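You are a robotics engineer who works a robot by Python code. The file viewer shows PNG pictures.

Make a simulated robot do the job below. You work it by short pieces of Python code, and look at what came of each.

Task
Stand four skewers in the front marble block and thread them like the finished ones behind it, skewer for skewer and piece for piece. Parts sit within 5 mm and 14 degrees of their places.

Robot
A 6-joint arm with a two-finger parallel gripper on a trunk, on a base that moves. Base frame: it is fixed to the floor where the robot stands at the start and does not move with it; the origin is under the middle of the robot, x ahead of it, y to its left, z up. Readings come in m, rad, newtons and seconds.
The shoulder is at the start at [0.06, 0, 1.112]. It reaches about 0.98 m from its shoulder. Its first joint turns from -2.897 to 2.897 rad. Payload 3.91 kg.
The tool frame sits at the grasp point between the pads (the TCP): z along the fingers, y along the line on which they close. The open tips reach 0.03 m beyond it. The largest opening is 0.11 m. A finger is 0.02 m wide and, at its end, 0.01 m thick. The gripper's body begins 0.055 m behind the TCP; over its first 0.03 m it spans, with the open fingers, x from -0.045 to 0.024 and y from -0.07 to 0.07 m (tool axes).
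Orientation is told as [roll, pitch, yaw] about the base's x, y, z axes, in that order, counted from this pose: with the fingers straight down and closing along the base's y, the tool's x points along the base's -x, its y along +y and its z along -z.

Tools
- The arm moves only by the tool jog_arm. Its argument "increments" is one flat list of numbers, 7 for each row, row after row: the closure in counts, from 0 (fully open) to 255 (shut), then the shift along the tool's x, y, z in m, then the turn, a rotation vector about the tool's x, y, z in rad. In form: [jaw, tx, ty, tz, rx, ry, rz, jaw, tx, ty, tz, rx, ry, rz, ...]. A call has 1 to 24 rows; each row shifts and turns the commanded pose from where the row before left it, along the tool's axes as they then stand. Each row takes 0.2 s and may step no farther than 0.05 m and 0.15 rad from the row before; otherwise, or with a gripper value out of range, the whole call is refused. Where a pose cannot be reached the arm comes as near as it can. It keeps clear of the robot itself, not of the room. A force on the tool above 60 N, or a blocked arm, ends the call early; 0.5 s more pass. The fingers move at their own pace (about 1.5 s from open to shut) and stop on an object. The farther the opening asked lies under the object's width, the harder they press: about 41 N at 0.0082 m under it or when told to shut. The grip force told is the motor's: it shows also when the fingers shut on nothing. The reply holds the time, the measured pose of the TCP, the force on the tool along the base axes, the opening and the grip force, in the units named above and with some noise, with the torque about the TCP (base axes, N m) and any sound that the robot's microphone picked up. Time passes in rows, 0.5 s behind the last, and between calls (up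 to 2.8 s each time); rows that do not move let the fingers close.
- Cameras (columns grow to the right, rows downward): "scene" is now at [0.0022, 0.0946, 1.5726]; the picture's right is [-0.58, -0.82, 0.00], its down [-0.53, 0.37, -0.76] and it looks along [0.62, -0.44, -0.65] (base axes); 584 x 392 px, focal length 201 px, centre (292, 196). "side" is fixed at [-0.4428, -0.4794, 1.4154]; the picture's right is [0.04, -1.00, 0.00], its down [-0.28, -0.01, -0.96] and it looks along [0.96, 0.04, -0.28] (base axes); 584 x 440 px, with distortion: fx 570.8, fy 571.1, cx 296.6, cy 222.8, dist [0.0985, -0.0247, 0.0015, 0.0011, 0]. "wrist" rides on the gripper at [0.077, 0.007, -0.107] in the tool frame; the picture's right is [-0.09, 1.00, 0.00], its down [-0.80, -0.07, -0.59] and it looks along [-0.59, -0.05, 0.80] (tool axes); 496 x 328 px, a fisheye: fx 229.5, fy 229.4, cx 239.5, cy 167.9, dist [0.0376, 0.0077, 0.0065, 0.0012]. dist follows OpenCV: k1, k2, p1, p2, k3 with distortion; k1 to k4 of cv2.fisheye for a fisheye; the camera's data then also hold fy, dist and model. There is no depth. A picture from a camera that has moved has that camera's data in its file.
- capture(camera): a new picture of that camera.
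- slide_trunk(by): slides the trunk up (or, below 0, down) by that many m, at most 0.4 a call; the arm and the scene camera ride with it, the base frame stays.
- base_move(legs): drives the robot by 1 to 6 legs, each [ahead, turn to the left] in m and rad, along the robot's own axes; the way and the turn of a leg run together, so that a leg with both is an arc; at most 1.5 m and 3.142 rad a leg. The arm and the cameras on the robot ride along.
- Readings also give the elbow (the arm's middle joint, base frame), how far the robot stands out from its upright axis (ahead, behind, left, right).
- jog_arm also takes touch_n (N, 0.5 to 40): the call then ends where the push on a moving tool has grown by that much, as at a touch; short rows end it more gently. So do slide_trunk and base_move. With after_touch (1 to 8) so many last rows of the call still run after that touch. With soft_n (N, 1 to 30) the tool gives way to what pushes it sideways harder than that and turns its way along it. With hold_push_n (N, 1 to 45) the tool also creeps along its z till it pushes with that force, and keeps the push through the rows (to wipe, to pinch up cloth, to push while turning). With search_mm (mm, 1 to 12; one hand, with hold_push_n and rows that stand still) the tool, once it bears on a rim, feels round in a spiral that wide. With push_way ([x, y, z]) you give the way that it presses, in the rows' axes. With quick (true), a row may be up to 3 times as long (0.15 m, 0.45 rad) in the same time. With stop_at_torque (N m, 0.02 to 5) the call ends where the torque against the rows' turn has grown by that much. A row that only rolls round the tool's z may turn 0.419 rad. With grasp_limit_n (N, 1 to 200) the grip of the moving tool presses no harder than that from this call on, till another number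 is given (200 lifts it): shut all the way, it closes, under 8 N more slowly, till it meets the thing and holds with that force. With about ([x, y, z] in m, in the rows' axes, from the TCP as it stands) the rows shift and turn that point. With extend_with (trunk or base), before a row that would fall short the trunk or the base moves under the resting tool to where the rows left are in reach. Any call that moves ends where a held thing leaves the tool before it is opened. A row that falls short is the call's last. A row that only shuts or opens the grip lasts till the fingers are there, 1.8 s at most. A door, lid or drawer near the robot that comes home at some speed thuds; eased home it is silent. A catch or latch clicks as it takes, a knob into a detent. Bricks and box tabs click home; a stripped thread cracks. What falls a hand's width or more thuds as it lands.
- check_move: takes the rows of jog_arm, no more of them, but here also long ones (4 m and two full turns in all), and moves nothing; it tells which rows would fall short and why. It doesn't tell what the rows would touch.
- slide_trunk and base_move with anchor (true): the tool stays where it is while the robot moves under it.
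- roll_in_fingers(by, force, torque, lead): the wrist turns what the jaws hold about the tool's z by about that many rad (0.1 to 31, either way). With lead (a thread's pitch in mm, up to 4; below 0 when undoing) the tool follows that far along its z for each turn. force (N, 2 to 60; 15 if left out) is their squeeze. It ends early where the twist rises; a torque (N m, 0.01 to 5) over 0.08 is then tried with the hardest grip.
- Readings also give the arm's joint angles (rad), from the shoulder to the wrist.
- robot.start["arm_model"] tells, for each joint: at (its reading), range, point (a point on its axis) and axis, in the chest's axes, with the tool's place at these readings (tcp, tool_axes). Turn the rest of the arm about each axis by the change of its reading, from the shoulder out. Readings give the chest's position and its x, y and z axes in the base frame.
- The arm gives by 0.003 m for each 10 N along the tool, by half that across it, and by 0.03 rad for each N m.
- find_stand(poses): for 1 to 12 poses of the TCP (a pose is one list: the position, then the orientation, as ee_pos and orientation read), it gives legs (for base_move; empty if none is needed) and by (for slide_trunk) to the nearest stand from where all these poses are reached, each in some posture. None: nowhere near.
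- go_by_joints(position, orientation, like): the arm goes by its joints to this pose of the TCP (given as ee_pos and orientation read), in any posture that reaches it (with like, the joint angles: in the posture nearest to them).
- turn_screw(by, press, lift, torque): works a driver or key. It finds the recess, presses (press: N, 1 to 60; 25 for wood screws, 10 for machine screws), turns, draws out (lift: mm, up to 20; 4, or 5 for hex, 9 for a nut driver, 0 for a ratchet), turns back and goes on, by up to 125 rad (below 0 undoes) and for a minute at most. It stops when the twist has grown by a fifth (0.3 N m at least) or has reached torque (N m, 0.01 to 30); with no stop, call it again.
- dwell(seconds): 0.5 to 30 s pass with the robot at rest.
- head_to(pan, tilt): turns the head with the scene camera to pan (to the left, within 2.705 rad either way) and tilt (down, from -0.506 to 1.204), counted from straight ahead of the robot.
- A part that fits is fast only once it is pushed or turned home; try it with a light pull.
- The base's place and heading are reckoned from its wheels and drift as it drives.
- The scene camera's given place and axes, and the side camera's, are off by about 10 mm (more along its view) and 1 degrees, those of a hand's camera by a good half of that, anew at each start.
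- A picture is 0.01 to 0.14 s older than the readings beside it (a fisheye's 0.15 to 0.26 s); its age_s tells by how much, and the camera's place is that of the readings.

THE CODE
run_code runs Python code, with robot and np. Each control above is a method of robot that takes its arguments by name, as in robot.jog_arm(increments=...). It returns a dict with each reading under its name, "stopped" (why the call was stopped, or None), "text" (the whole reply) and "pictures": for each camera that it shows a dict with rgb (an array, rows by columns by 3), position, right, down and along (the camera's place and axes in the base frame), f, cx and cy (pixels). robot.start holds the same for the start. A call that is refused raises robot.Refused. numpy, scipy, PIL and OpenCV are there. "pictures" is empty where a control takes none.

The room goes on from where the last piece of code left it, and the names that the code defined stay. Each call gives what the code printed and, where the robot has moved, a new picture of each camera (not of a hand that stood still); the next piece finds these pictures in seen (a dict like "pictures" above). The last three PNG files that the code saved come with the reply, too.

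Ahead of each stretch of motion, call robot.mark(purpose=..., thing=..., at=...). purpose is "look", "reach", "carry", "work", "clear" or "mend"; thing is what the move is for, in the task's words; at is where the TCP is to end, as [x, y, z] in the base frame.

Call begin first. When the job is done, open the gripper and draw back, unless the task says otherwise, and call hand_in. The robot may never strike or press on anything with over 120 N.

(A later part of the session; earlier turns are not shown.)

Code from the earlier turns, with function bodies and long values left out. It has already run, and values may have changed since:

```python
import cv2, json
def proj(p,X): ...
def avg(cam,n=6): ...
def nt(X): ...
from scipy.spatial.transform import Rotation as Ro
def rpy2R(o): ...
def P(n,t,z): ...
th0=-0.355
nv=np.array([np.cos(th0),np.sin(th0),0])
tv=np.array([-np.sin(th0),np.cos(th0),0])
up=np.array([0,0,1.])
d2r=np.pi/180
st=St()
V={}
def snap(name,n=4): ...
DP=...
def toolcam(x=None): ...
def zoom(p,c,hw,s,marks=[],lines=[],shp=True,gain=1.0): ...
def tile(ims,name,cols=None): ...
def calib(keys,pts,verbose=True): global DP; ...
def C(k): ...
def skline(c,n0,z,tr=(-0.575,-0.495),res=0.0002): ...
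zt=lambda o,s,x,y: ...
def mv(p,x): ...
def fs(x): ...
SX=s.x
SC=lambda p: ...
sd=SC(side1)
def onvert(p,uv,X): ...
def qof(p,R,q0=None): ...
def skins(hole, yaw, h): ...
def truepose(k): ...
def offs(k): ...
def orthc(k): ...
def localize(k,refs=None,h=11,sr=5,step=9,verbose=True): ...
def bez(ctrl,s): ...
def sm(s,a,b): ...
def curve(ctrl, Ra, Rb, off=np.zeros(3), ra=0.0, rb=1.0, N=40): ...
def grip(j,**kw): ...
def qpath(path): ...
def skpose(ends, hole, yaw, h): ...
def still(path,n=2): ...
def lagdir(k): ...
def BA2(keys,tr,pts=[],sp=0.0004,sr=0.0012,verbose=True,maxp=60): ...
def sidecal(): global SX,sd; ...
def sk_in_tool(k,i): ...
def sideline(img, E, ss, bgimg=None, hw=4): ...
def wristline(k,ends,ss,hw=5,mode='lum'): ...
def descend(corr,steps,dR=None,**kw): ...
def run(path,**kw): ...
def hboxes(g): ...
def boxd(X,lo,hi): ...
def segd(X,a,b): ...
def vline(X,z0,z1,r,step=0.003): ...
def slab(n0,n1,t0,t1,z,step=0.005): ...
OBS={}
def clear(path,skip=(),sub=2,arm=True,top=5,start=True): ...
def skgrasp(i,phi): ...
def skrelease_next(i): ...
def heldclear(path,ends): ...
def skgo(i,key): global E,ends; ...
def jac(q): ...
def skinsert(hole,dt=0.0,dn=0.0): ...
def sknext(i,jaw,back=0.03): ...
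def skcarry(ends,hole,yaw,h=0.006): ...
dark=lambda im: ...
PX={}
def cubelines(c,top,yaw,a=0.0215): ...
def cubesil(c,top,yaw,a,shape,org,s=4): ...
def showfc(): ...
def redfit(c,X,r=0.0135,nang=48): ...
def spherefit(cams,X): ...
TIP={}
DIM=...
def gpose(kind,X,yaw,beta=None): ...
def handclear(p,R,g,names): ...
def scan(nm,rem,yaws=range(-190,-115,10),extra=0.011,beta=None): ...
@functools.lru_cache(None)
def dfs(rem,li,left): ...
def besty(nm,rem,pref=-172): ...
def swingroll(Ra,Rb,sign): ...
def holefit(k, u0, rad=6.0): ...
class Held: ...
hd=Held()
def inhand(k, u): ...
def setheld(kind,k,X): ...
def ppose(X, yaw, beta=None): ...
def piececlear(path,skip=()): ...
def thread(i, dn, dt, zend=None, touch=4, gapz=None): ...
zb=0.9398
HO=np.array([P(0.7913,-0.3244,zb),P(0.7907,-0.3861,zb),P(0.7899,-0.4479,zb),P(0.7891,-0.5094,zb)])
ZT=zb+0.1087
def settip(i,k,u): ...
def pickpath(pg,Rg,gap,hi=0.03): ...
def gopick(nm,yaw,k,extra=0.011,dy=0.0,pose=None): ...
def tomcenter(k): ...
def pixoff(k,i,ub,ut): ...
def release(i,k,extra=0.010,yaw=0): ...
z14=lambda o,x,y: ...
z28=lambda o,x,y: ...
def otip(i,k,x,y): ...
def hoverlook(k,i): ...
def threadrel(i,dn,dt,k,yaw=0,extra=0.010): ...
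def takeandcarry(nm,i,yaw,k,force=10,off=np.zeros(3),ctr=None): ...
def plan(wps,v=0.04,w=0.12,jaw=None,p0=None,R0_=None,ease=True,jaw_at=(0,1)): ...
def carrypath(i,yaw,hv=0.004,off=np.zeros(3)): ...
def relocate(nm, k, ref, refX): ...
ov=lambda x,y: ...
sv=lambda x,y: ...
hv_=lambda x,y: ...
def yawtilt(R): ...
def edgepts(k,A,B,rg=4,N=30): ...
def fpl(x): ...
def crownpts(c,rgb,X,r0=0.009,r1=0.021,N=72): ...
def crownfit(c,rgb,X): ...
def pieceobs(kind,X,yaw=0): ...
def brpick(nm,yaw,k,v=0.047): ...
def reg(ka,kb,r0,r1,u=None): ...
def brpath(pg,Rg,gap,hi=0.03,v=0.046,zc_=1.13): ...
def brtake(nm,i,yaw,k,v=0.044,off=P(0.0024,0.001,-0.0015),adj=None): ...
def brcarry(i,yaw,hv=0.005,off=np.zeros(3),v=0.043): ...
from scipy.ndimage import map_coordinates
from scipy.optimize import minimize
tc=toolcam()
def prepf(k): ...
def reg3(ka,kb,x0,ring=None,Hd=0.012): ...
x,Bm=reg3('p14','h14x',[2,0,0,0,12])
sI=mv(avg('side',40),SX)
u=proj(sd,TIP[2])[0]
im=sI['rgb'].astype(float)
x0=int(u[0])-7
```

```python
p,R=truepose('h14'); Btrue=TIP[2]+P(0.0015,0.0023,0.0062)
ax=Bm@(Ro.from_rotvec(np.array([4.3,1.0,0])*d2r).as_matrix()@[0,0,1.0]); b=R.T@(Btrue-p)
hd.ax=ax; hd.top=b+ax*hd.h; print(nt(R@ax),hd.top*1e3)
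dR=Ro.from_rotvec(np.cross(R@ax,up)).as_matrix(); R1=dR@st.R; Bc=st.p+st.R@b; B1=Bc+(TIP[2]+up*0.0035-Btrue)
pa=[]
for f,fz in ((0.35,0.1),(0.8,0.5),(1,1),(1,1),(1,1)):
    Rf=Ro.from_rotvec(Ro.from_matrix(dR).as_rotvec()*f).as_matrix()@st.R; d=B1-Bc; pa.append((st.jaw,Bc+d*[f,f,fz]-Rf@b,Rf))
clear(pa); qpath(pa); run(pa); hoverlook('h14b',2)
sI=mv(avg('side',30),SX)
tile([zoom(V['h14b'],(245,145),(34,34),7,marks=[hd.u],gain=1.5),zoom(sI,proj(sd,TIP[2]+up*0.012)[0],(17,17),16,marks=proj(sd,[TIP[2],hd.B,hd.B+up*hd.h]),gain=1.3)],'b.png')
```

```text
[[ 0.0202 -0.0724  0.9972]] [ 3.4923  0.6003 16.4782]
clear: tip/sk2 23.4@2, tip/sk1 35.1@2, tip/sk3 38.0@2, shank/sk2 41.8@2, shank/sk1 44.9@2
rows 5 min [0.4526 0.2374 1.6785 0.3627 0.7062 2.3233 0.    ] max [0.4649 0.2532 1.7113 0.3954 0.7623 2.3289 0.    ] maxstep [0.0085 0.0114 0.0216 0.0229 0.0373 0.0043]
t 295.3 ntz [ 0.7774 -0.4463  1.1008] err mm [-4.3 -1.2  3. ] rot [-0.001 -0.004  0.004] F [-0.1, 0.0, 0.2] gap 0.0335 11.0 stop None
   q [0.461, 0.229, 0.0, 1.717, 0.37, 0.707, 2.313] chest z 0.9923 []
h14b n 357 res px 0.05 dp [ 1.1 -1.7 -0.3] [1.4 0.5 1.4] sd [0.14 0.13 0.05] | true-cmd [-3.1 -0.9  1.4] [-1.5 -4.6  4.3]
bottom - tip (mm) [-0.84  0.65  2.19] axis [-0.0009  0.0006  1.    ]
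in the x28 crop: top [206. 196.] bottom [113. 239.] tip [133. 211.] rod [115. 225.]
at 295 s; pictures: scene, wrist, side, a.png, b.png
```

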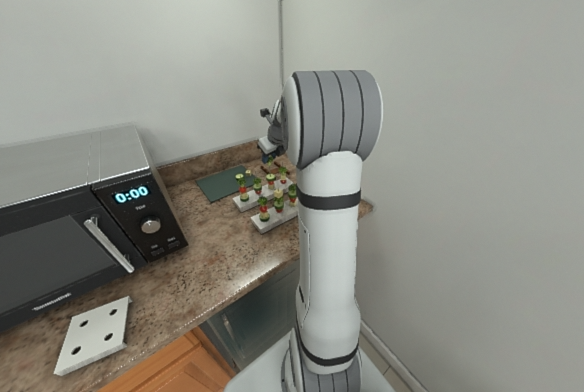

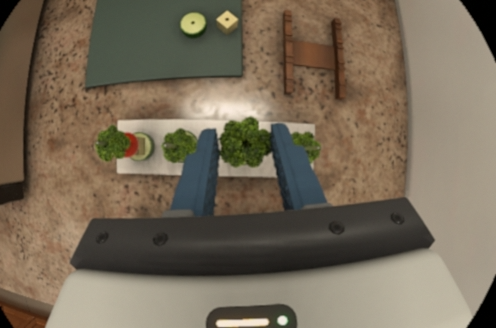

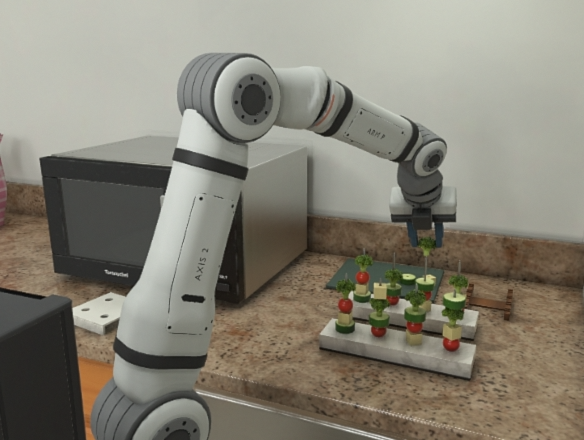

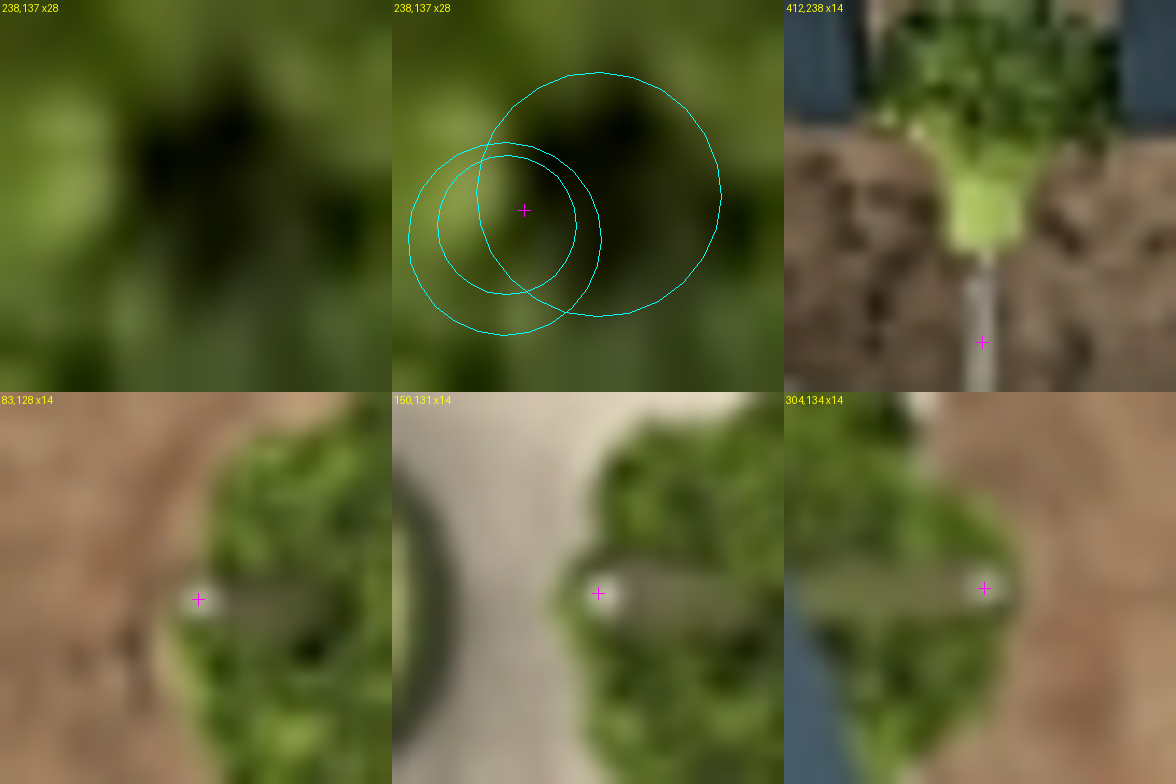

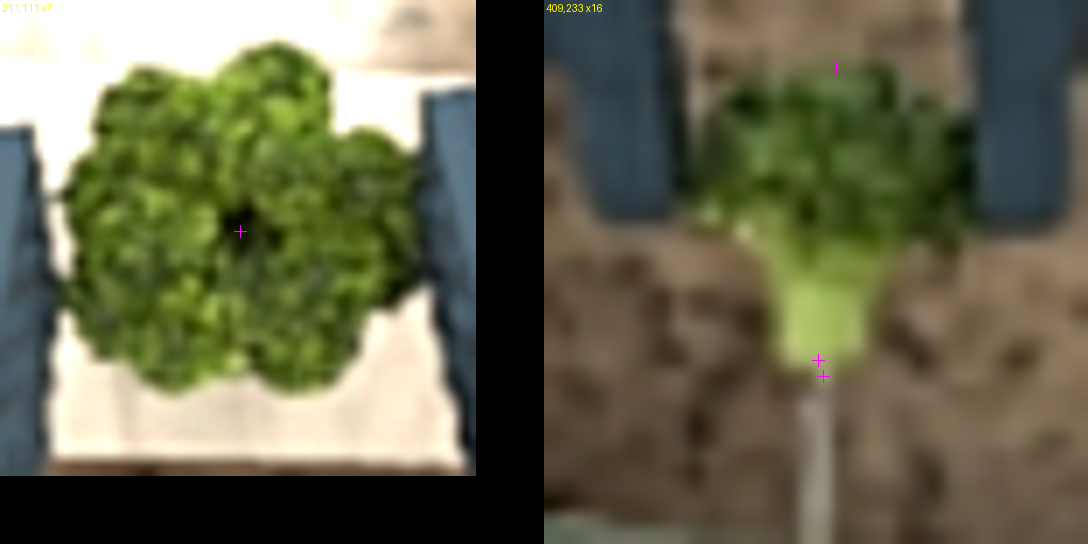

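```python
st.gap=0.0335
threadrel(2,0.0005,-0.0002,'o14')
```

```text
clear: shank/sk2 12.0@12, tip/sk2 12.1@12, tip/s2cu 16.1@12, tip/s3br 18.8@12, tip/s1br 19.6@12
t 298.8 ntz [ 0.7772 -0.4472  1.0467] err mm [-3.6 -1.2 -0.4] rot [-0.001 -0.004  0.004] F [-0.4, 0.2, -0.5] gap 0.0335 11.0 stop None
   q [0.463, 0.272, 0.0, 1.805, 0.44, 0.588, 2.225] chest z 0.9923 []
bottom above support mm -2.8 [0.01, 0.02, -0.02]
t 299.5 ntz [ 0.7773 -0.4473  1.0464] err mm [-3.5 -1.3 -0.7] rot [-0.001 -0.004  0.004] F [-0.3, -0.2, -0.4] gap 0.0448 0.0 stop None
   q [0.463, 0.272, 0.0, 1.805, 0.44, 0.588, 2.225] chest z 0.9923 []
o14 n 246 res px 0.05 dp [-0.2 -0.8  0. ] [-0.3 -1.9 -1.2] sd [0.12 0.13 0.05] | true-cmd [-2.5 -0.6  0.9] [-1.6 -4.4  3.6]
at 300 s; pictures: scene, wrist, side, b.png
```

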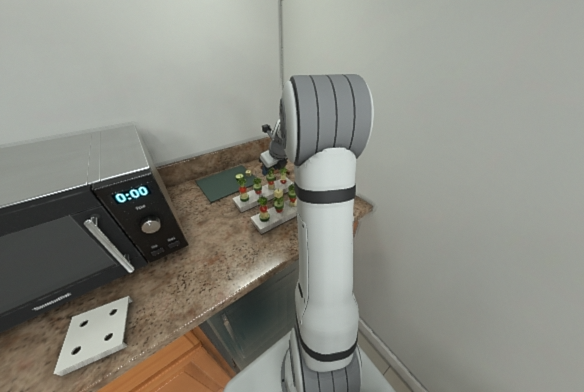

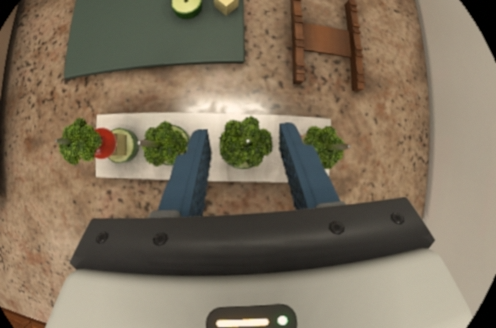

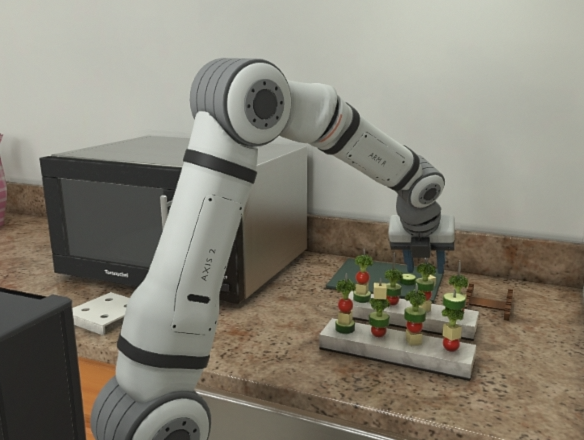

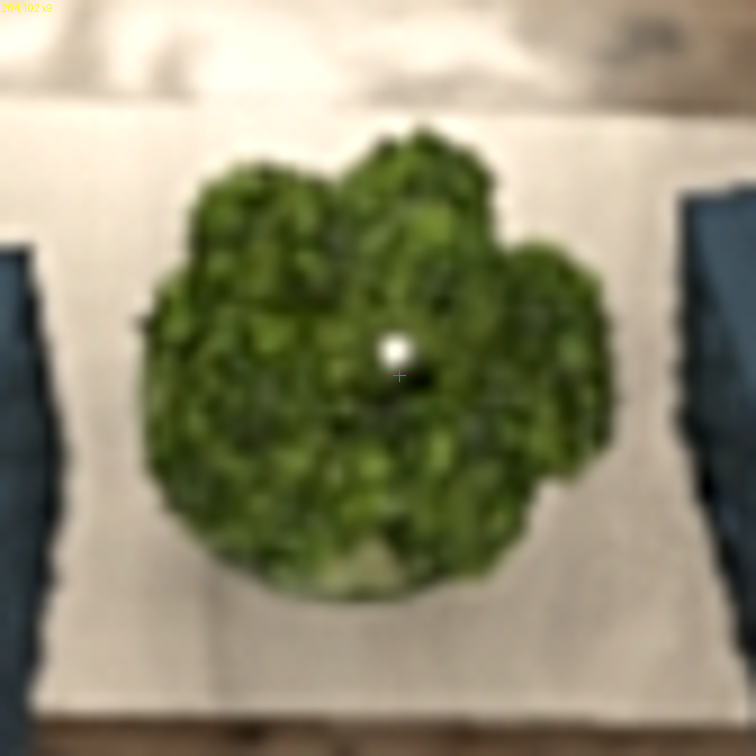

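```python
otip(2,'o14',395,352); BETA=25
for k in V:
    if k[0] in 'po' and k[1:].isdigit() and 'cmd' in V[k] and k in DP: print(k,np.round(nt(V[k]['cmd'][0])[0],3),np.round(nt(offs(k)[0])[0]*1e3,1))
ims=[]
for k in ('h11','h13','h14b'):
    c=C(k); X=PX['chA']; Rz=Ro.from_euler('z',th0-133.5*d2r).as_matrix(); w=DIM['ch']['w']/2
    sq=proj(c,[X+Rz@[a*w,b*w,0.01025] for a,b in ((1,1),(1,-1),(-1,-1),(-1,1),(1,1))]); Y=PX['cuD']+up*0.0074
    ci=proj(c,[Y+0.0175*(np.cos(a)*nv+np.sin(a)*tv) for a in np.linspace(0,2*np.pi,33)])
    ims.append(zoom(V[k],proj(c,(X+Y)/2)[0],(38,22),8,lines=[sq,ci],marks=proj(c,[X+up*0.01025,Y])))
tile(ims,'a.png',2)
pg,Rg=gpose('ch',PX['chA'],-133.5); pa=pickpath(pg,Rg,DIM['ch']['w']+0.011); clear(pa,top=8); qpath(pa)
```

```text
tip 2 lean [  1.39   0.26 108.7 ] change [ 0.01 -0.49  0.  ]
p1 [ 0.908 -0.249  0.954] [-1.8  1.1  0.6]
o1 [ 0.782 -0.325  0.975] [-0.2  0.1 -1. ]
o2 [ 0.781 -0.513  0.975] [ 0.2  0.6 -1. ]
o3 [ 0.783 -0.452  1.006] [ 0.9 -0.8 -1.2]
o4 [ 0.782 -0.386  0.977] [ 1.2 -0.4 -0.9]
o5 [ 0.782 -0.323  0.989] [ 0.6 -0.2 -1.4]
o6 [ 0.779 -0.447  0.995] [ 2.2 -1.  -0.2]
o7 [ 0.784 -0.514  1.005] [ 1.9 -1.6 -1.4]
o8 [ 0.783 -0.385  0.998] [ 0.6 -0.2  0. ]
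o9 [ 0.781 -0.324  1.011] [ 0.6 -0.7  0.5]
o10 [ 0.779 -0.448  1.017] [ 0.3  0.1 -0.1]
p11 [0.551 0.119 0.963] [-2.5 -1.7  0.8]
o11 [ 0.783 -0.386  1.025] [-2.8 -2.4  1.5]
p12 [0.563 0.174 0.965] [-2.8 -1.6  0.2]
o12 [ 0.782 -0.509  1.03 ] [-2.5 -0.5  1.8]
p13 [0.605 0.109 0.964] [-1.8 -1.4  2.3]
o13 [ 0.785 -0.324  1.046] [-2.3 -2.7  1.1]
p14 [0.616 0.163 0.964] [-2.6 -1.3  1. ]
o14 [ 0.781 -0.446  1.047] [-2.5 -0.6  0.9]
clear: tip/s2br 4.6@0, tip/cuD 4.6@13, tip/chA 5.5@12, shank/chA 6.8@14, tip/counter 13.7@14, shank/s2br 16.2@0, tip/s3br 16.9@0, shank/sk1 18.4@0
rows 17 min [0.3773 0.2578 0.7335 0.3685 0.6201 1.7922 0.    ] max [0.4586 0.969  1.7839 0.4374 1.3509 2.3239 0.    ] maxstep [0.0112 0.1129 0.1591 0.0445 0.1039 0.0871]
at 300 s; pictures: a.png
```

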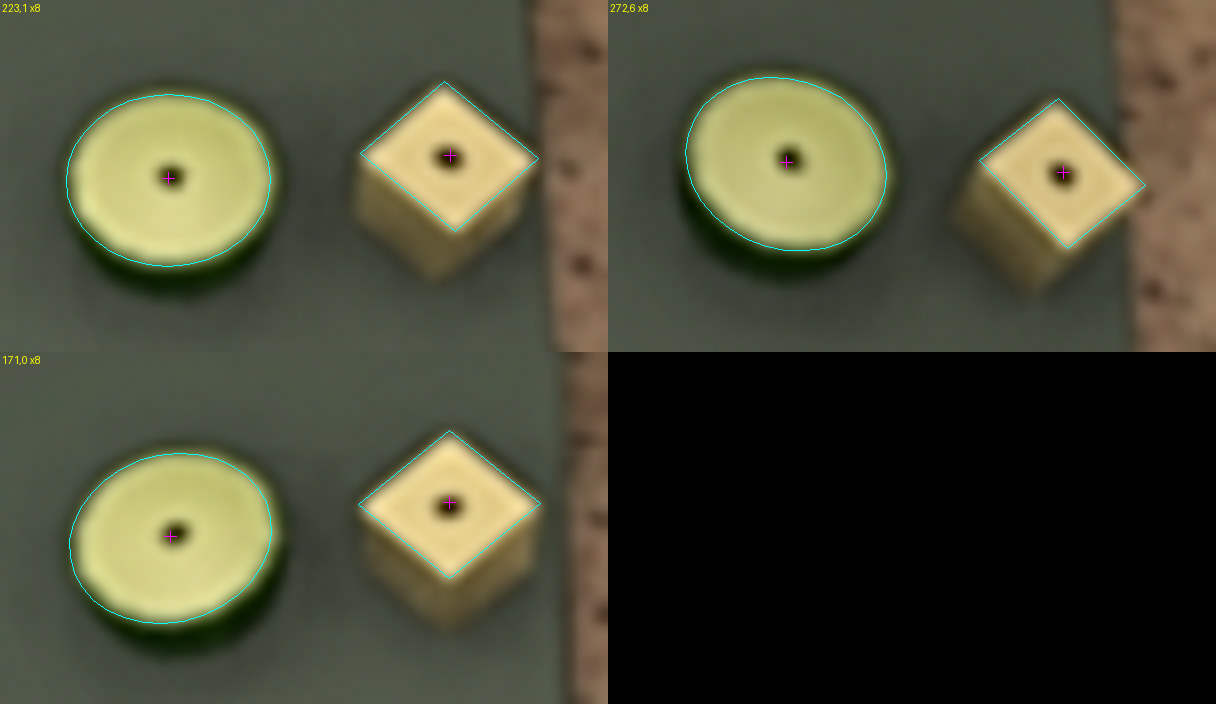

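```python
rows=[]
for p_,R_,r in st.log:
    e=nt(np.array(r['ee_pos'])-p_)[0]*1e3; ro=nt(Ro.from_matrix(rpy2R(r['orientation'])@R_.T).as_rotvec())[0]*1e3; rows.append(np.r_[r['clock'],nt(p_)[0],e,ro])
rows=np.array(rows)
np.set_printoptions(suppress=True,linewidth=200)
print(np.round(rows[rows[:,0]>165],3))
blk=(np.abs(rows[:,1]-0.78)<0.012)
for nm,m in (('block before',blk&(rows[:,0]>130)&(rows[:,0]<235)),('block after',blk&(rows[:,0]>240)),('board before',(rows[:,1]>0.89)&(rows[:,0]>110))): print(nm,m.sum(),np.round(rows[m,4:].mean(0),2),np.round(rows[m,4:].std(0),2))
```

```text
[[167.9     0.782  -0.45    1.086  -0.224  -1.272   0.357  -2.916   1.421   0.451]
 [173.1     0.779  -0.447   0.995   0.379  -1.401   0.042  -2.916   1.421   0.451]
 [173.8     0.779  -0.447   0.995   0.473  -1.367  -0.258  -2.916   1.421   0.451]
 [178.5     1.008  -0.371   0.973   2.168  -1.67   -0.895  -2.102  -0.541   7.474]
 [180.1     1.007  -0.37    0.959   1.451  -0.98   -0.995  -2.86    0.115   4.475]
 [181.3     1.007  -0.37    0.959   0.572  -1.199  -0.495  -4.373   1.423   4.477]
 [185.      0.788  -0.514   1.092   1.874  -0.282  -0.432   0.175  -4.327  -1.658]
 [189.9     0.784  -0.514   1.005   1.91   -1.375  -3.008   1.272  -2.921  -0.753]
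 [190.8     0.784  -0.514   1.005   1.827  -1.726  -3.408   1.272  -2.921  -0.753]
 [194.8     0.967  -0.326   0.953   2.004  -1.587  -1.768  -3.303  -1.532   2.304]
 [196.3     0.969  -0.327   0.952   0.382  -0.562  -1.068  -1.735  -0.622   3.149]
 [199.6     0.788  -0.389   1.085   0.138  -0.456  -0.799  -1.001  -0.009   2.986]
 [204.5     0.783  -0.385   0.998  -0.849  -1.258   0.461  -1.001  -0.01    4.986]
 [205.3     0.783  -0.385   0.998  -0.79   -1.129   0.261  -1.001  -0.01    4.986]
 [209.2     1.015  -0.404   0.954  -0.441  -0.632   0.239  -0.714  -2.725   2.17 ]
 [210.7     1.015  -0.405   0.954   0.516   0.077   0.539  -0.785  -1.728   2.171]
 [214.2     0.781  -0.323   1.088  -1.082  -0.88   -0.91    1.185  -0.276  -0.744]
 [218.8     0.781  -0.324   1.011  -0.335  -1.19    0.709   0.277  -2.275  -2.168]
 [219.7     0.781  -0.324   1.011  -0.113  -1.214   0.409   0.277  -2.275  -2.168]
 [223.5     0.996  -0.26    0.953  -0.257   0.761  -0.368   1.442  -2.42    1.392]
 [225.3     0.996  -0.262   0.953  -0.965  -0.425   0.032   1.442  -2.42    1.392]
 [228.9     0.782  -0.447   1.085  -1.032   0.895   0.748  -0.862  -6.796   2.494]
 [232.9     0.779  -0.448   1.017   0.008  -0.662   1.743  -2.659  -6.863   3.634]
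 [233.7     0.779  -0.448   1.017  -0.27    0.088   0.043  -2.659  -6.863   3.634]
 [238.4     0.549   0.116   0.991  -1.852  -3.525  -1.875  -3.668  -5.794  -0.818]
 [240.7     0.551   0.119   0.963  -3.152  -2.035   0.     -1.858  -2.882   0.242]
 [241.9     0.551   0.119   0.964  -1.797  -2.812  -0.1    -3.218  -5.065  -1.303]
 [246.8     0.784  -0.386   1.104  -2.474  -0.805   2.937  -1.076  -1.629  -2.952]
 [251.1     0.783  -0.386   1.025  -2.67   -2.029   1.23   -2.596  -3.777   0.013]
 [251.9     0.783  -0.386   1.025  -2.611  -1.9     1.03   -2.596  -3.777   0.013]
 [256.6     0.563   0.174   0.965  -1.007  -1.751  -1.3    -4.304  -7.413   2.245]
 [258.      0.563   0.174   0.965  -2.049  -1.817  -0.4    -4.3    -7.415   3.245]
 [262.9     0.785  -0.51    1.1    -3.451  -1.311   2.314   0.466  -9.238   3.009]
 [267.      0.782  -0.509   1.03   -3.038  -2.184   1.9     0.466  -9.238   3.009]
 [268.      0.782  -0.509   1.03   -2.815  -2.208   1.7     0.466  -9.238   3.009]
 [272.9     0.605   0.109   0.964  -0.152  -0.505  -0.1    -0.332  -3.208  -4.26 ]
 [274.2     0.604   0.109   0.963  -3.815  -2.214   1.5    -0.334  -3.207  -5.26 ]
 [278.9     0.785  -0.326   1.1    -3.018  -1.889   2.194  -5.047  -5.976  -2.419]
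 [282.4     0.785  -0.324   1.046  -2.312  -2.836   0.81   -5.047  -5.976  -2.419]
 [283.1     0.785  -0.324   1.046  -2.183  -2.895   0.51   -5.047  -5.976  -2.419]
 [288.1     0.616   0.163   0.964  -0.637  -1.354  -0.1     1.131  -8.365  -7.055]
 [289.3     0.616   0.163   0.964  -0.228  -1.308   0.3    -0.434  -7.163   1.951]
 [294.2     0.784  -0.446   1.101  -2.876  -0.708   3.092  -1.784  -3.163   2.478]
 [295.3     0.782  -0.445   1.098  -4.278  -1.233   3.026  -1.339  -4.363   3.814]
 [298.8     0.781  -0.446   1.047  -3.589  -1.208  -0.381  -1.339  -4.363   3.814]
 [299.5     0.781  -0.446   1.047  -3.461  -1.267  -0.681  -1.339  -4.363   3.814]]
block before 21 [ 0.01 -0.79 -0.52 -1.57 -2.34  2.14] [0.89 0.69 1.22 1.9  2.58 2.75]
block after 13 [-2.98 -1.73  1.51 -1.99 -5.47  0.98] [0.56 0.68 1.19 1.94 2.37 2.64]
board before 17 [ 0.55 -0.44 -0.61 -2.01 -1.16  2.85] [1.1  0.82 0.62 1.78 1.16 2.5 ]
at 300 s; pictures: none, as the robot has not moved
```

```python
st.p=st.p+P(-0.0031,-0.0009,0.0019); st.R=Ro.from_rotvec(P(-0.0004,-0.003,-0.001)).as_matrix()@st.R
PX['chA']=PX['chA']+P(-0.0004,0,0); PX['cuD']=PX['cuD']+P(0.0003,-0.0005,0); OBS['cuD']=pieceobs('cu',PX['cuD'])
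gopick('chA',-133.5,'p15')
localize('p15')
```

```text
clear: tip/cuD 4.1@12, tip/s2br 4.8@0, tip/chA 5.0@12, shank/chA 6.5@13, tip/counter 13.7@13, tip/s3br 18.1@0, shank/s2br 18.8@0
rows 16 min [0.3774 0.2509 0.753  0.3692 0.6238 1.7911 0.    ] max [0.4633 0.9667 1.7878 0.4378 1.3422 2.3198 0.    ] maxstep [0.0155 0.1254 0.175  0.0464 0.1213 0.0928]
t 302.9 ntz [ 0.9588 -0.4372  0.9532] err mm [-0.4 -0.7 -0.6] rot [-0.003 -0.003 -0.001] F [0.1, -0.7, 0.0] gap 0.0323 0.0 stop None
   q [0.38, 0.967, 0.0, 0.834, 0.438, 1.213, 1.789] chest z 0.9923 []
hole in hand [ 2.84  0.17 15.5 ] expected [ 2.04 -0.53 15.12] r px 4.93
p15 n 67 res px 0.12 dp [-0.6 -0.2  1.8] [ 2.   0.3 -2.6] sd [0.1  0.13 0.1 ] | true-cmd [ 0.2 -0.3  1.6] [-1.1 -2.1 -1.5]
at 303 s; pictures: scene, wrist, side, a.png
```

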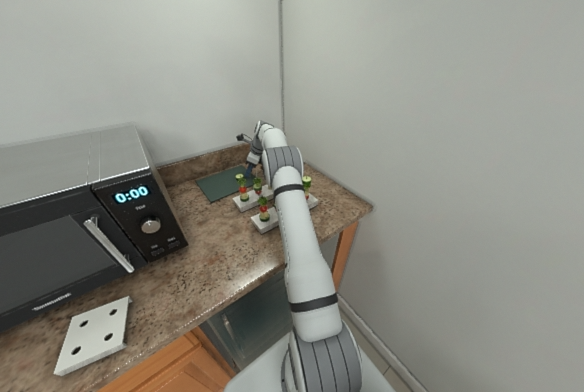

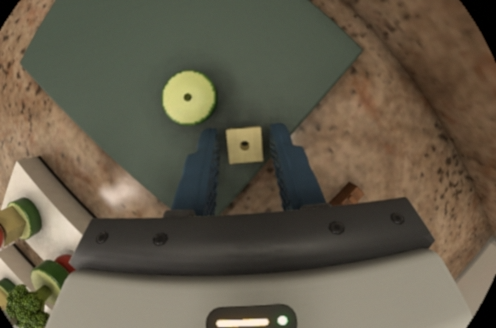

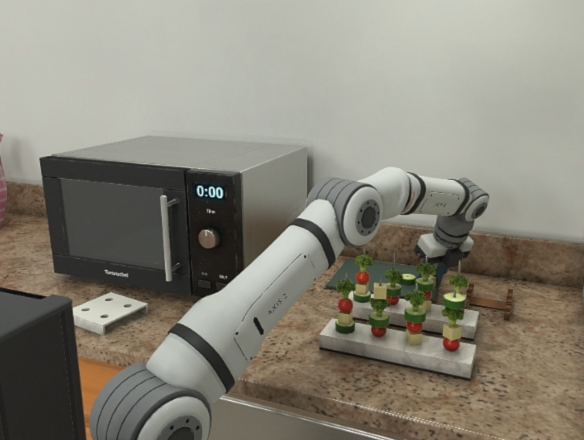

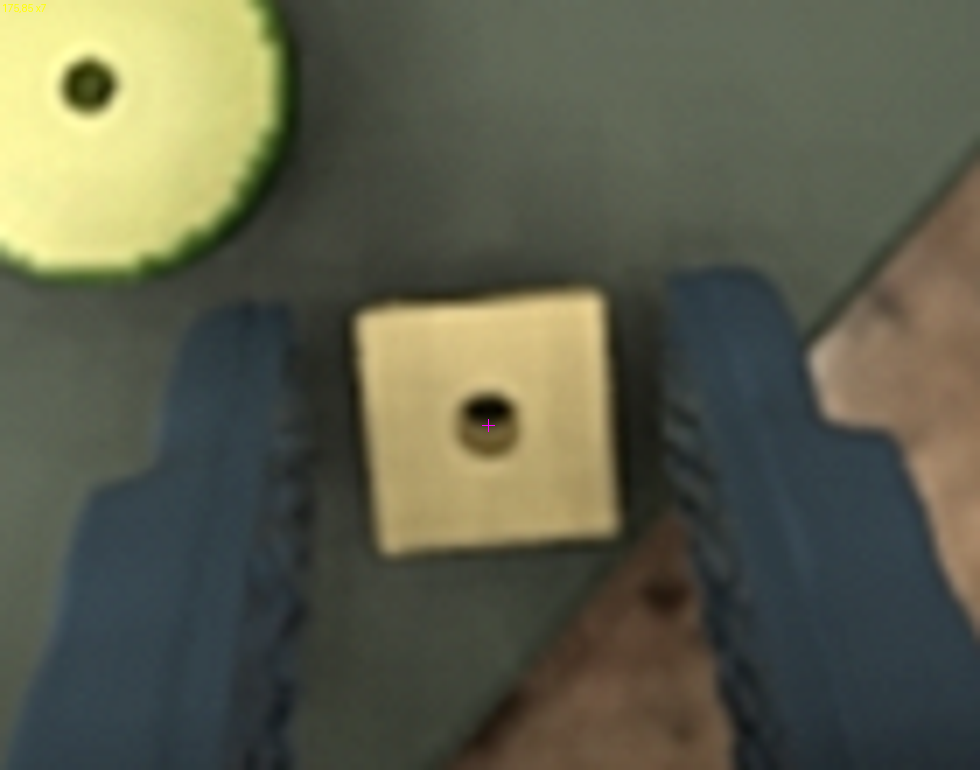

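```python
takeandcarry('chA',1,-166,'h15')
```

```text
clear: tip/cuD 7.4@0, tip/sk1 11.4@13, tip/counter 20.8@0, shank/cuD 27.1@0, shank/sk1 30.5@13
[14, 31, 56, 81, 102, 86, 74, 53, 38, 28, 16, 9, 4, 2, 2, 2]
rows 16 min [0.3701 0.2499 0.7936 0.3161 0.8737 1.8045 0.    ] max [0.3789 0.9577 1.6801 0.4332 1.2903 2.3507 0.    ] maxstep [0.0031 0.0937 0.121  0.0224 0.0633 0.0839]
t 304.2 ntz [ 0.9589 -0.4373  0.9536] err mm [-0.3 -0.8 -0.2] rot [-0.003 -0.003 -0.001] F [0.4, -1.2, 0.2] gap 0.0206 9.6 stop None
   q [0.38, 0.969, 0.0, 0.831, 0.436, 1.215, 1.791] chest z 0.9923 []
t 307.5 ntz [ 0.7807 -0.3892  1.0846] err mm [-0.6 -0.5 -1.2] rot [-0.001 -0.004  0.001] F [-0.9, 0.6, 0.4] gap 0.0205 10.1 stop None
   q [0.377, 0.257, 0.0, 1.684, 0.342, 0.869, 2.307] chest z 0.9923 []
h15 n 480 res px 0.07 dp [ 1.4 -1.6  0.2] [ 4.2  0.5 -0.3] sd [0.1  0.08 0.04] | true-cmd [-0.3 -0.7 -0.8] [ 2.1 -6.1  1.5]
hole moved in hand [-0.42 -0.14 -0.19] r 4.89
bottom - tip (mm) [-0.59 -0.6   3.27] axis [-0.0061 -0.0021  1.    ]
in the x28 crop: top [214. 214.] bottom [215. 119.] tip [195.  79.] rod [196.  45.]
at 308 s; pictures: scene, wrist, side, a.png
```

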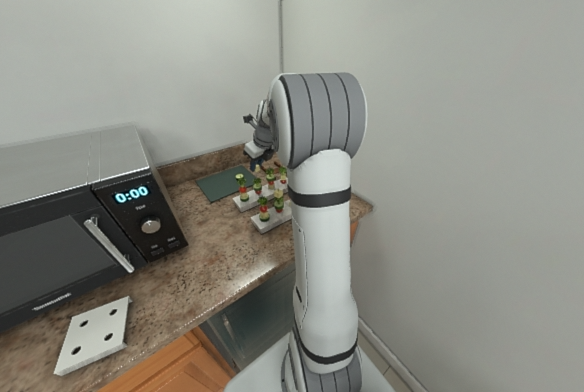

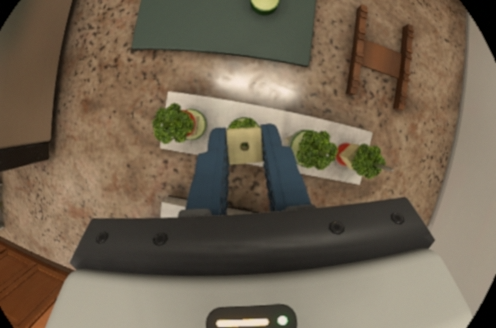

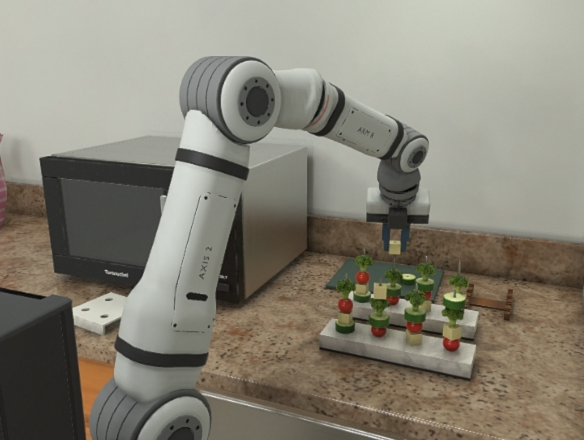

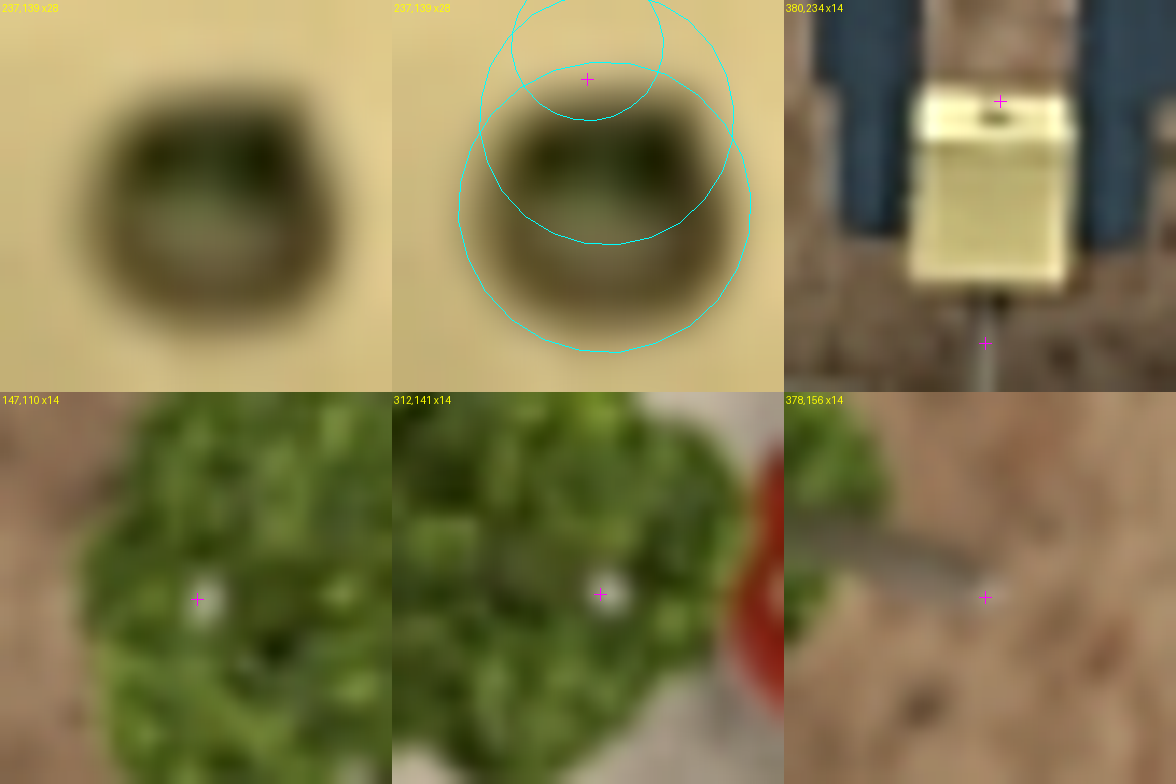

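```python
hd.top=hd.top-hd.ax*0.0015; hd.B=hd.B-up*0.0015
threadrel(1,0.0006,0.0003,'o15',yaw=14)
```

```text
clear: tip/s1br 7.1@11, tip/sk1 8.4@11, shank/sk1 8.4@11, shank/s2br 20.2@11, tip/s0br 21.6@11
t 310.4 ntz [ 0.7815 -0.3897  1.0505] err mm [-0.9 -1.9 -1.1] rot [-0.001 -0.004  0.001] F [0.0, -0.1, -0.5] gap 0.0205 9.9 stop None
   q [0.375, 0.284, 0.0, 1.742, 0.368, 0.789, 2.271] chest z 0.9923 []
bottom above support mm 0.8 [0.03, -0.01, 0.06]
t 311.1 ntz [ 0.7818 -0.3897  1.051 ] err mm [-0.6 -1.9 -0.6] rot [-0.001 -0.004  0.001] F [-0.4, 0.7, 0.5] gap 0.0313 0.0 stop None
   q [0.375, 0.284, 0.0, 1.74, 0.367, 0.791, 2.271] chest z 0.9923 []
o15 n 389 res px 0.07 dp [-0.5 -1.5 -0.8] [ 2.3 -1.3 -0.5] sd [0.09 0.08 0.04] | true-cmd [ 0.  -1.   0.3] [ 2.3 -6.2  1.5]
at 311 s; pictures: scene, wrist, side, b.png
```

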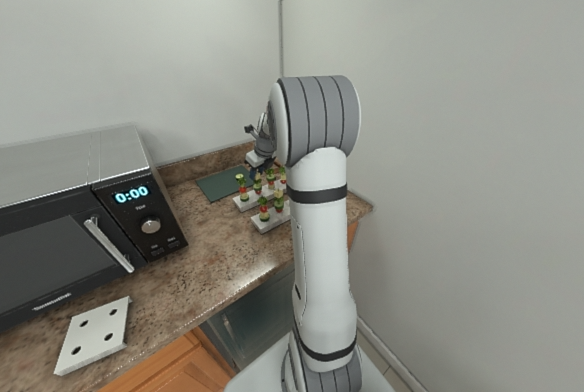

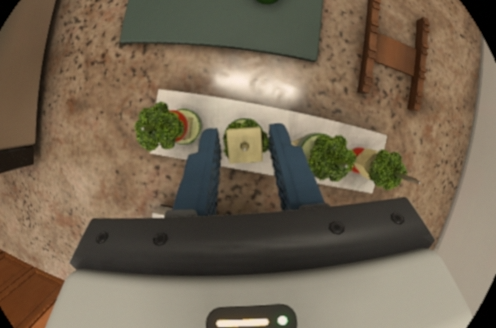

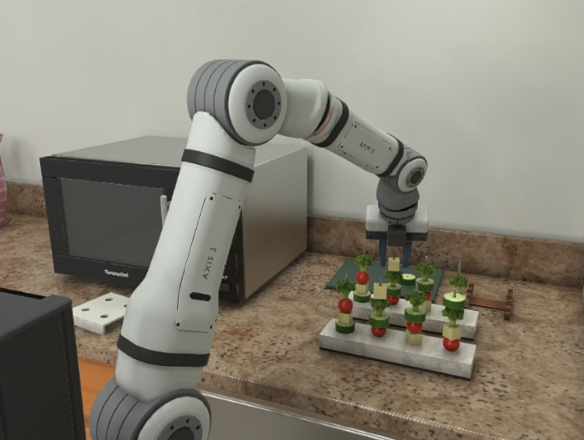

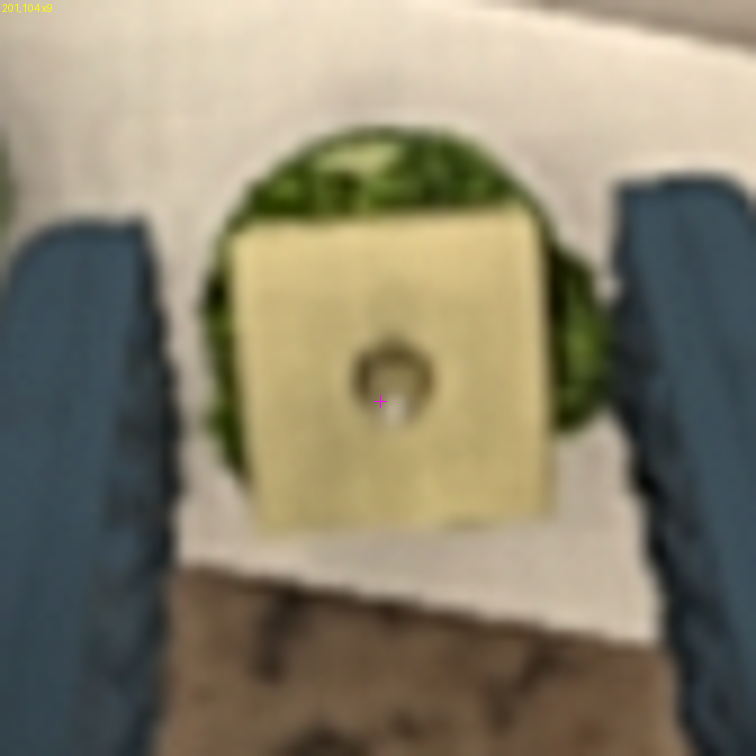

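```python
otip(1,'o15',393,410)
gopick('cuD',-170,'p16'); localize('p16')
```

```text
tip 1 lean [ -0.36  -0.82 108.7 ] change [ 0.13 -0.19  0.  ]
clear: tip/s1ch 4.7@0, tip/cuD 5.3@11, shank/cuD 12.2@13, tip/sk1 12.7@0, tip/counter 13.3@13, shank/sk1 14.1@0, shank/s1ch 14.4@0
rows 16 min [0.2555 0.2688 1.1607 0.242  0.7746 2.2954 0.    ] max [0.3732 0.7633 1.7203 0.3501 0.962  2.5642 0.    ] maxstep [0.0231 0.0748 0.1103 0.0266 0.0702 0.0591]
t 314.4 ntz [ 0.9538 -0.3855  0.9546] err mm [-1.3 -1.2  1.2] rot [-0.003 -0.003  0.003] F [0.0, 0.1, -0.2] gap 0.0463 0.1 stop None
   q [0.26, 0.759, 0.0, 1.23, 0.274, 0.77, 2.513] chest z 0.9923 []
hole in hand [ 0.3  -0.33 21.65] expected [-1.55  0.29 20.78] r px 4.23
p16 n 85 res px 0.09 dp [-0.7 -1.   0.1] [ 2.9  0.1 -2.6] sd [0.16 0.16 0.42] | true-cmd [-0.1 -0.8  1.2] [-0.9 -3.3  1. ]
at 314 s; pictures: scene, wrist, side, a.png
```

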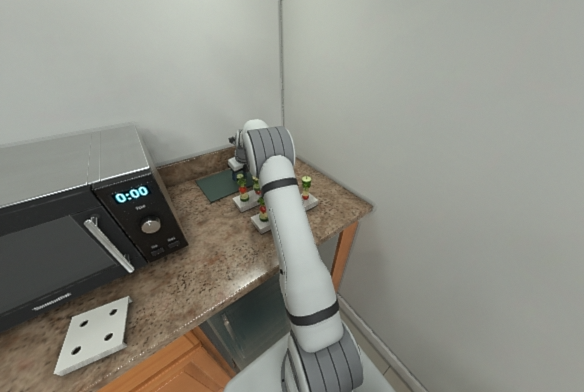

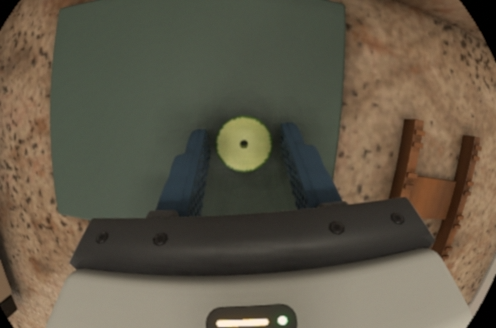

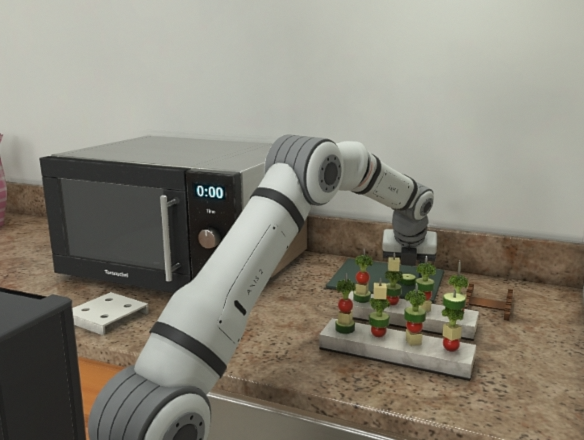

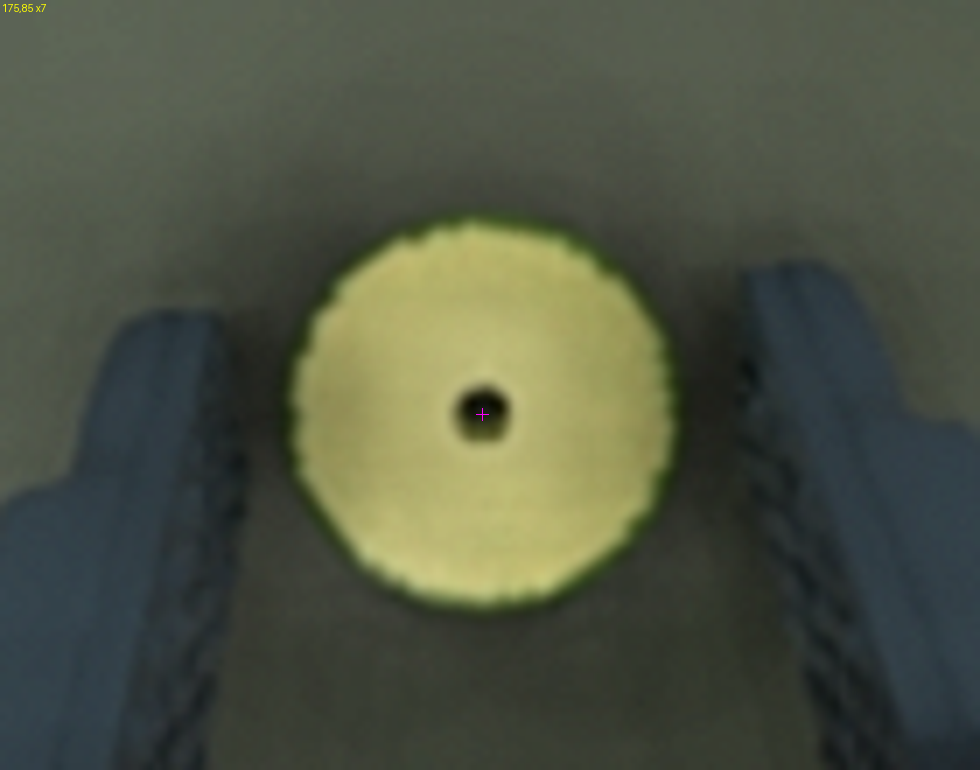

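```python
takeandcarry('cuD',3,-175,'h16',off=P(0.0003,0.0005,0.0008))
```

```text
clear: tip/sk3 17.5@14, tip/counter 20.3@0, tip/s2br 30.9@14, tip/sk2 32.4@14, shank/sk3 34.4@14
[114, 117, 119, 114, 103, 86, 70, 59, 48, 38, 28, 17, 10, 5, 3, 3, 3]
rows 17 min [0.2561 0.368  1.179  0.2465 0.8023 2.3124 0.    ] max [0.5541 0.7501 1.508  0.3322 1.0099 2.5487 0.    ] maxstep [0.0447 0.0441 0.0561 0.019  0.0527 0.051 ]
t 315.8 ntz [ 0.9541 -0.3853  0.955 ] err mm [-1.  -1.   1.6] rot [-0.003 -0.003  0.003] F [-0.6, 0.1, -0.6] gap 0.0348 10.2 stop None
   q [0.258, 0.761, 0.0, 1.229, 0.272, 0.773, 2.515] chest z 0.9923 []
t 319.4 ntz [ 0.781  -0.5076  1.0885] err mm [0.1 0.4 0.9] rot [-0.002 -0.004 -0.   ] F [0.1, -0.4, 0.3] gap 0.0348 10.6 stop None
   q [0.557, 0.374, 0.0, 1.506, 0.335, 0.93, 2.307] chest z 0.9923 []
h16 n 356 res px 0.06 dp [-0.1 -2.  -0.3] [ 1.6 -0.5  0.4] sd [0.15 0.1  0.06] | true-cmd [0.5 0.1 0.6] [-0.5 -4.7  1.8]
hole moved in hand [-0.15 -0.17 -0.07] r 4.26
bottom - tip (mm) [0.82 0.75 5.44] axis [-0.0047  0.0005  1.    ]
in the x28 crop: top [212. 210.] bottom [213. 149.] tip [242. 163.] rod [246. 134.]
at 319 s; pictures: scene, wrist, side, a.png
```

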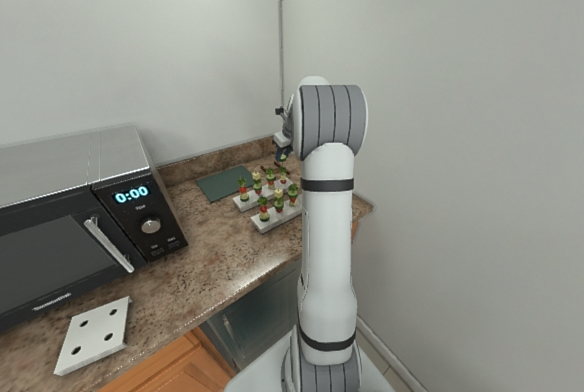

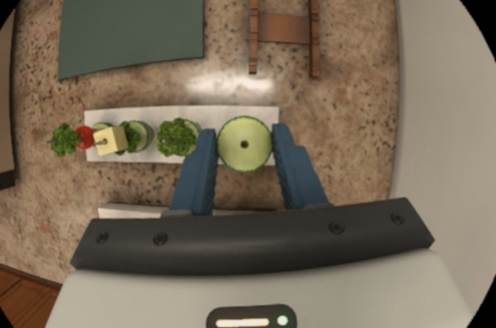

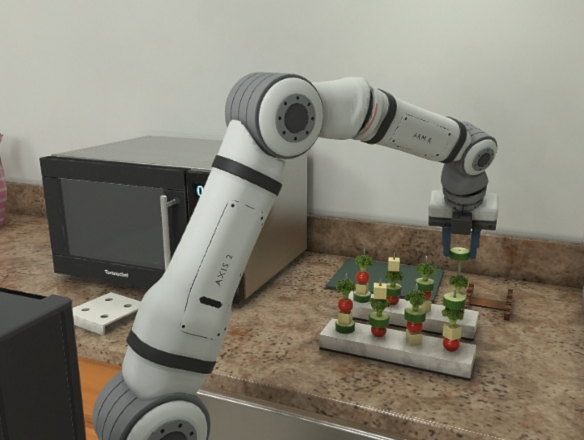

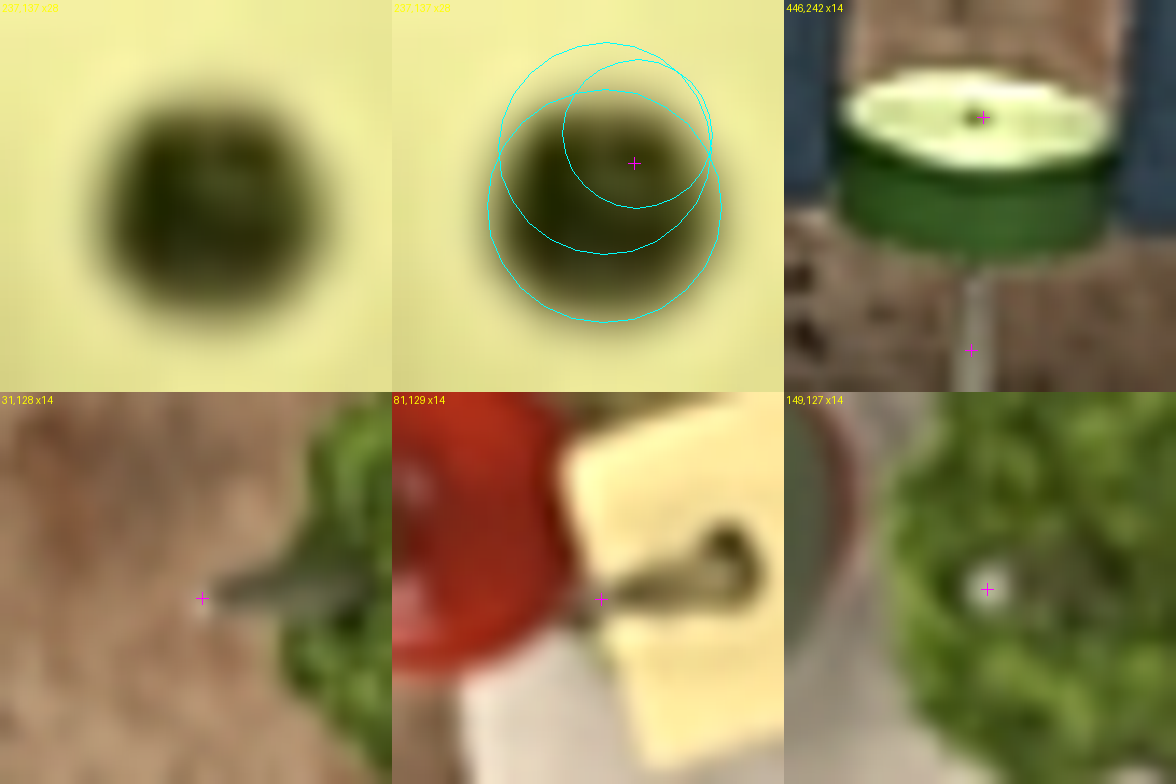

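```python
threadrel(3,-0.0008,-0.0007,'o16')
```

```text
clear: tip/s3br 8.0@10, tip/sk3 14.1@4, shank/sk3 15.5@10, tip/s2br 16.3@10, shank/s2br 22.8@10
t 322.0 ntz [ 0.7785 -0.511   1.0547] err mm [-0.8 -1.  -0.6] rot [-0.001 -0.004  0.001] F [-0.1, 0.3, 0.7] gap 0.0348 10.4 stop None
   q [0.562, 0.394, 0.0, 1.567, 0.36, 0.857, 2.265] chest z 0.9923 []
bottom above support mm -1.0 [0.02, 0.01, -0.01]
t 323.0 ntz [ 0.7786 -0.5108  1.0545] err mm [-0.7 -0.9 -0.8] rot [-0.001 -0.004  0.001] F [0.8, 0.3, -0.2] gap 0.045 0.0 stop None
   q [0.562, 0.394, 0.0, 1.567, 0.36, 0.855, 2.265] chest z 0.9923 []
o16 n 300 res px 0.07 dp [ 1.5 -1.4 -0.5] [ 1.2 -0.8 -0.2] sd [0.13 0.1  0.06] | true-cmd [ 0.6 -0.2 -0.5] [-0.2 -5.1  1.6]
at 323 s; pictures: scene, wrist, side, b.png
```

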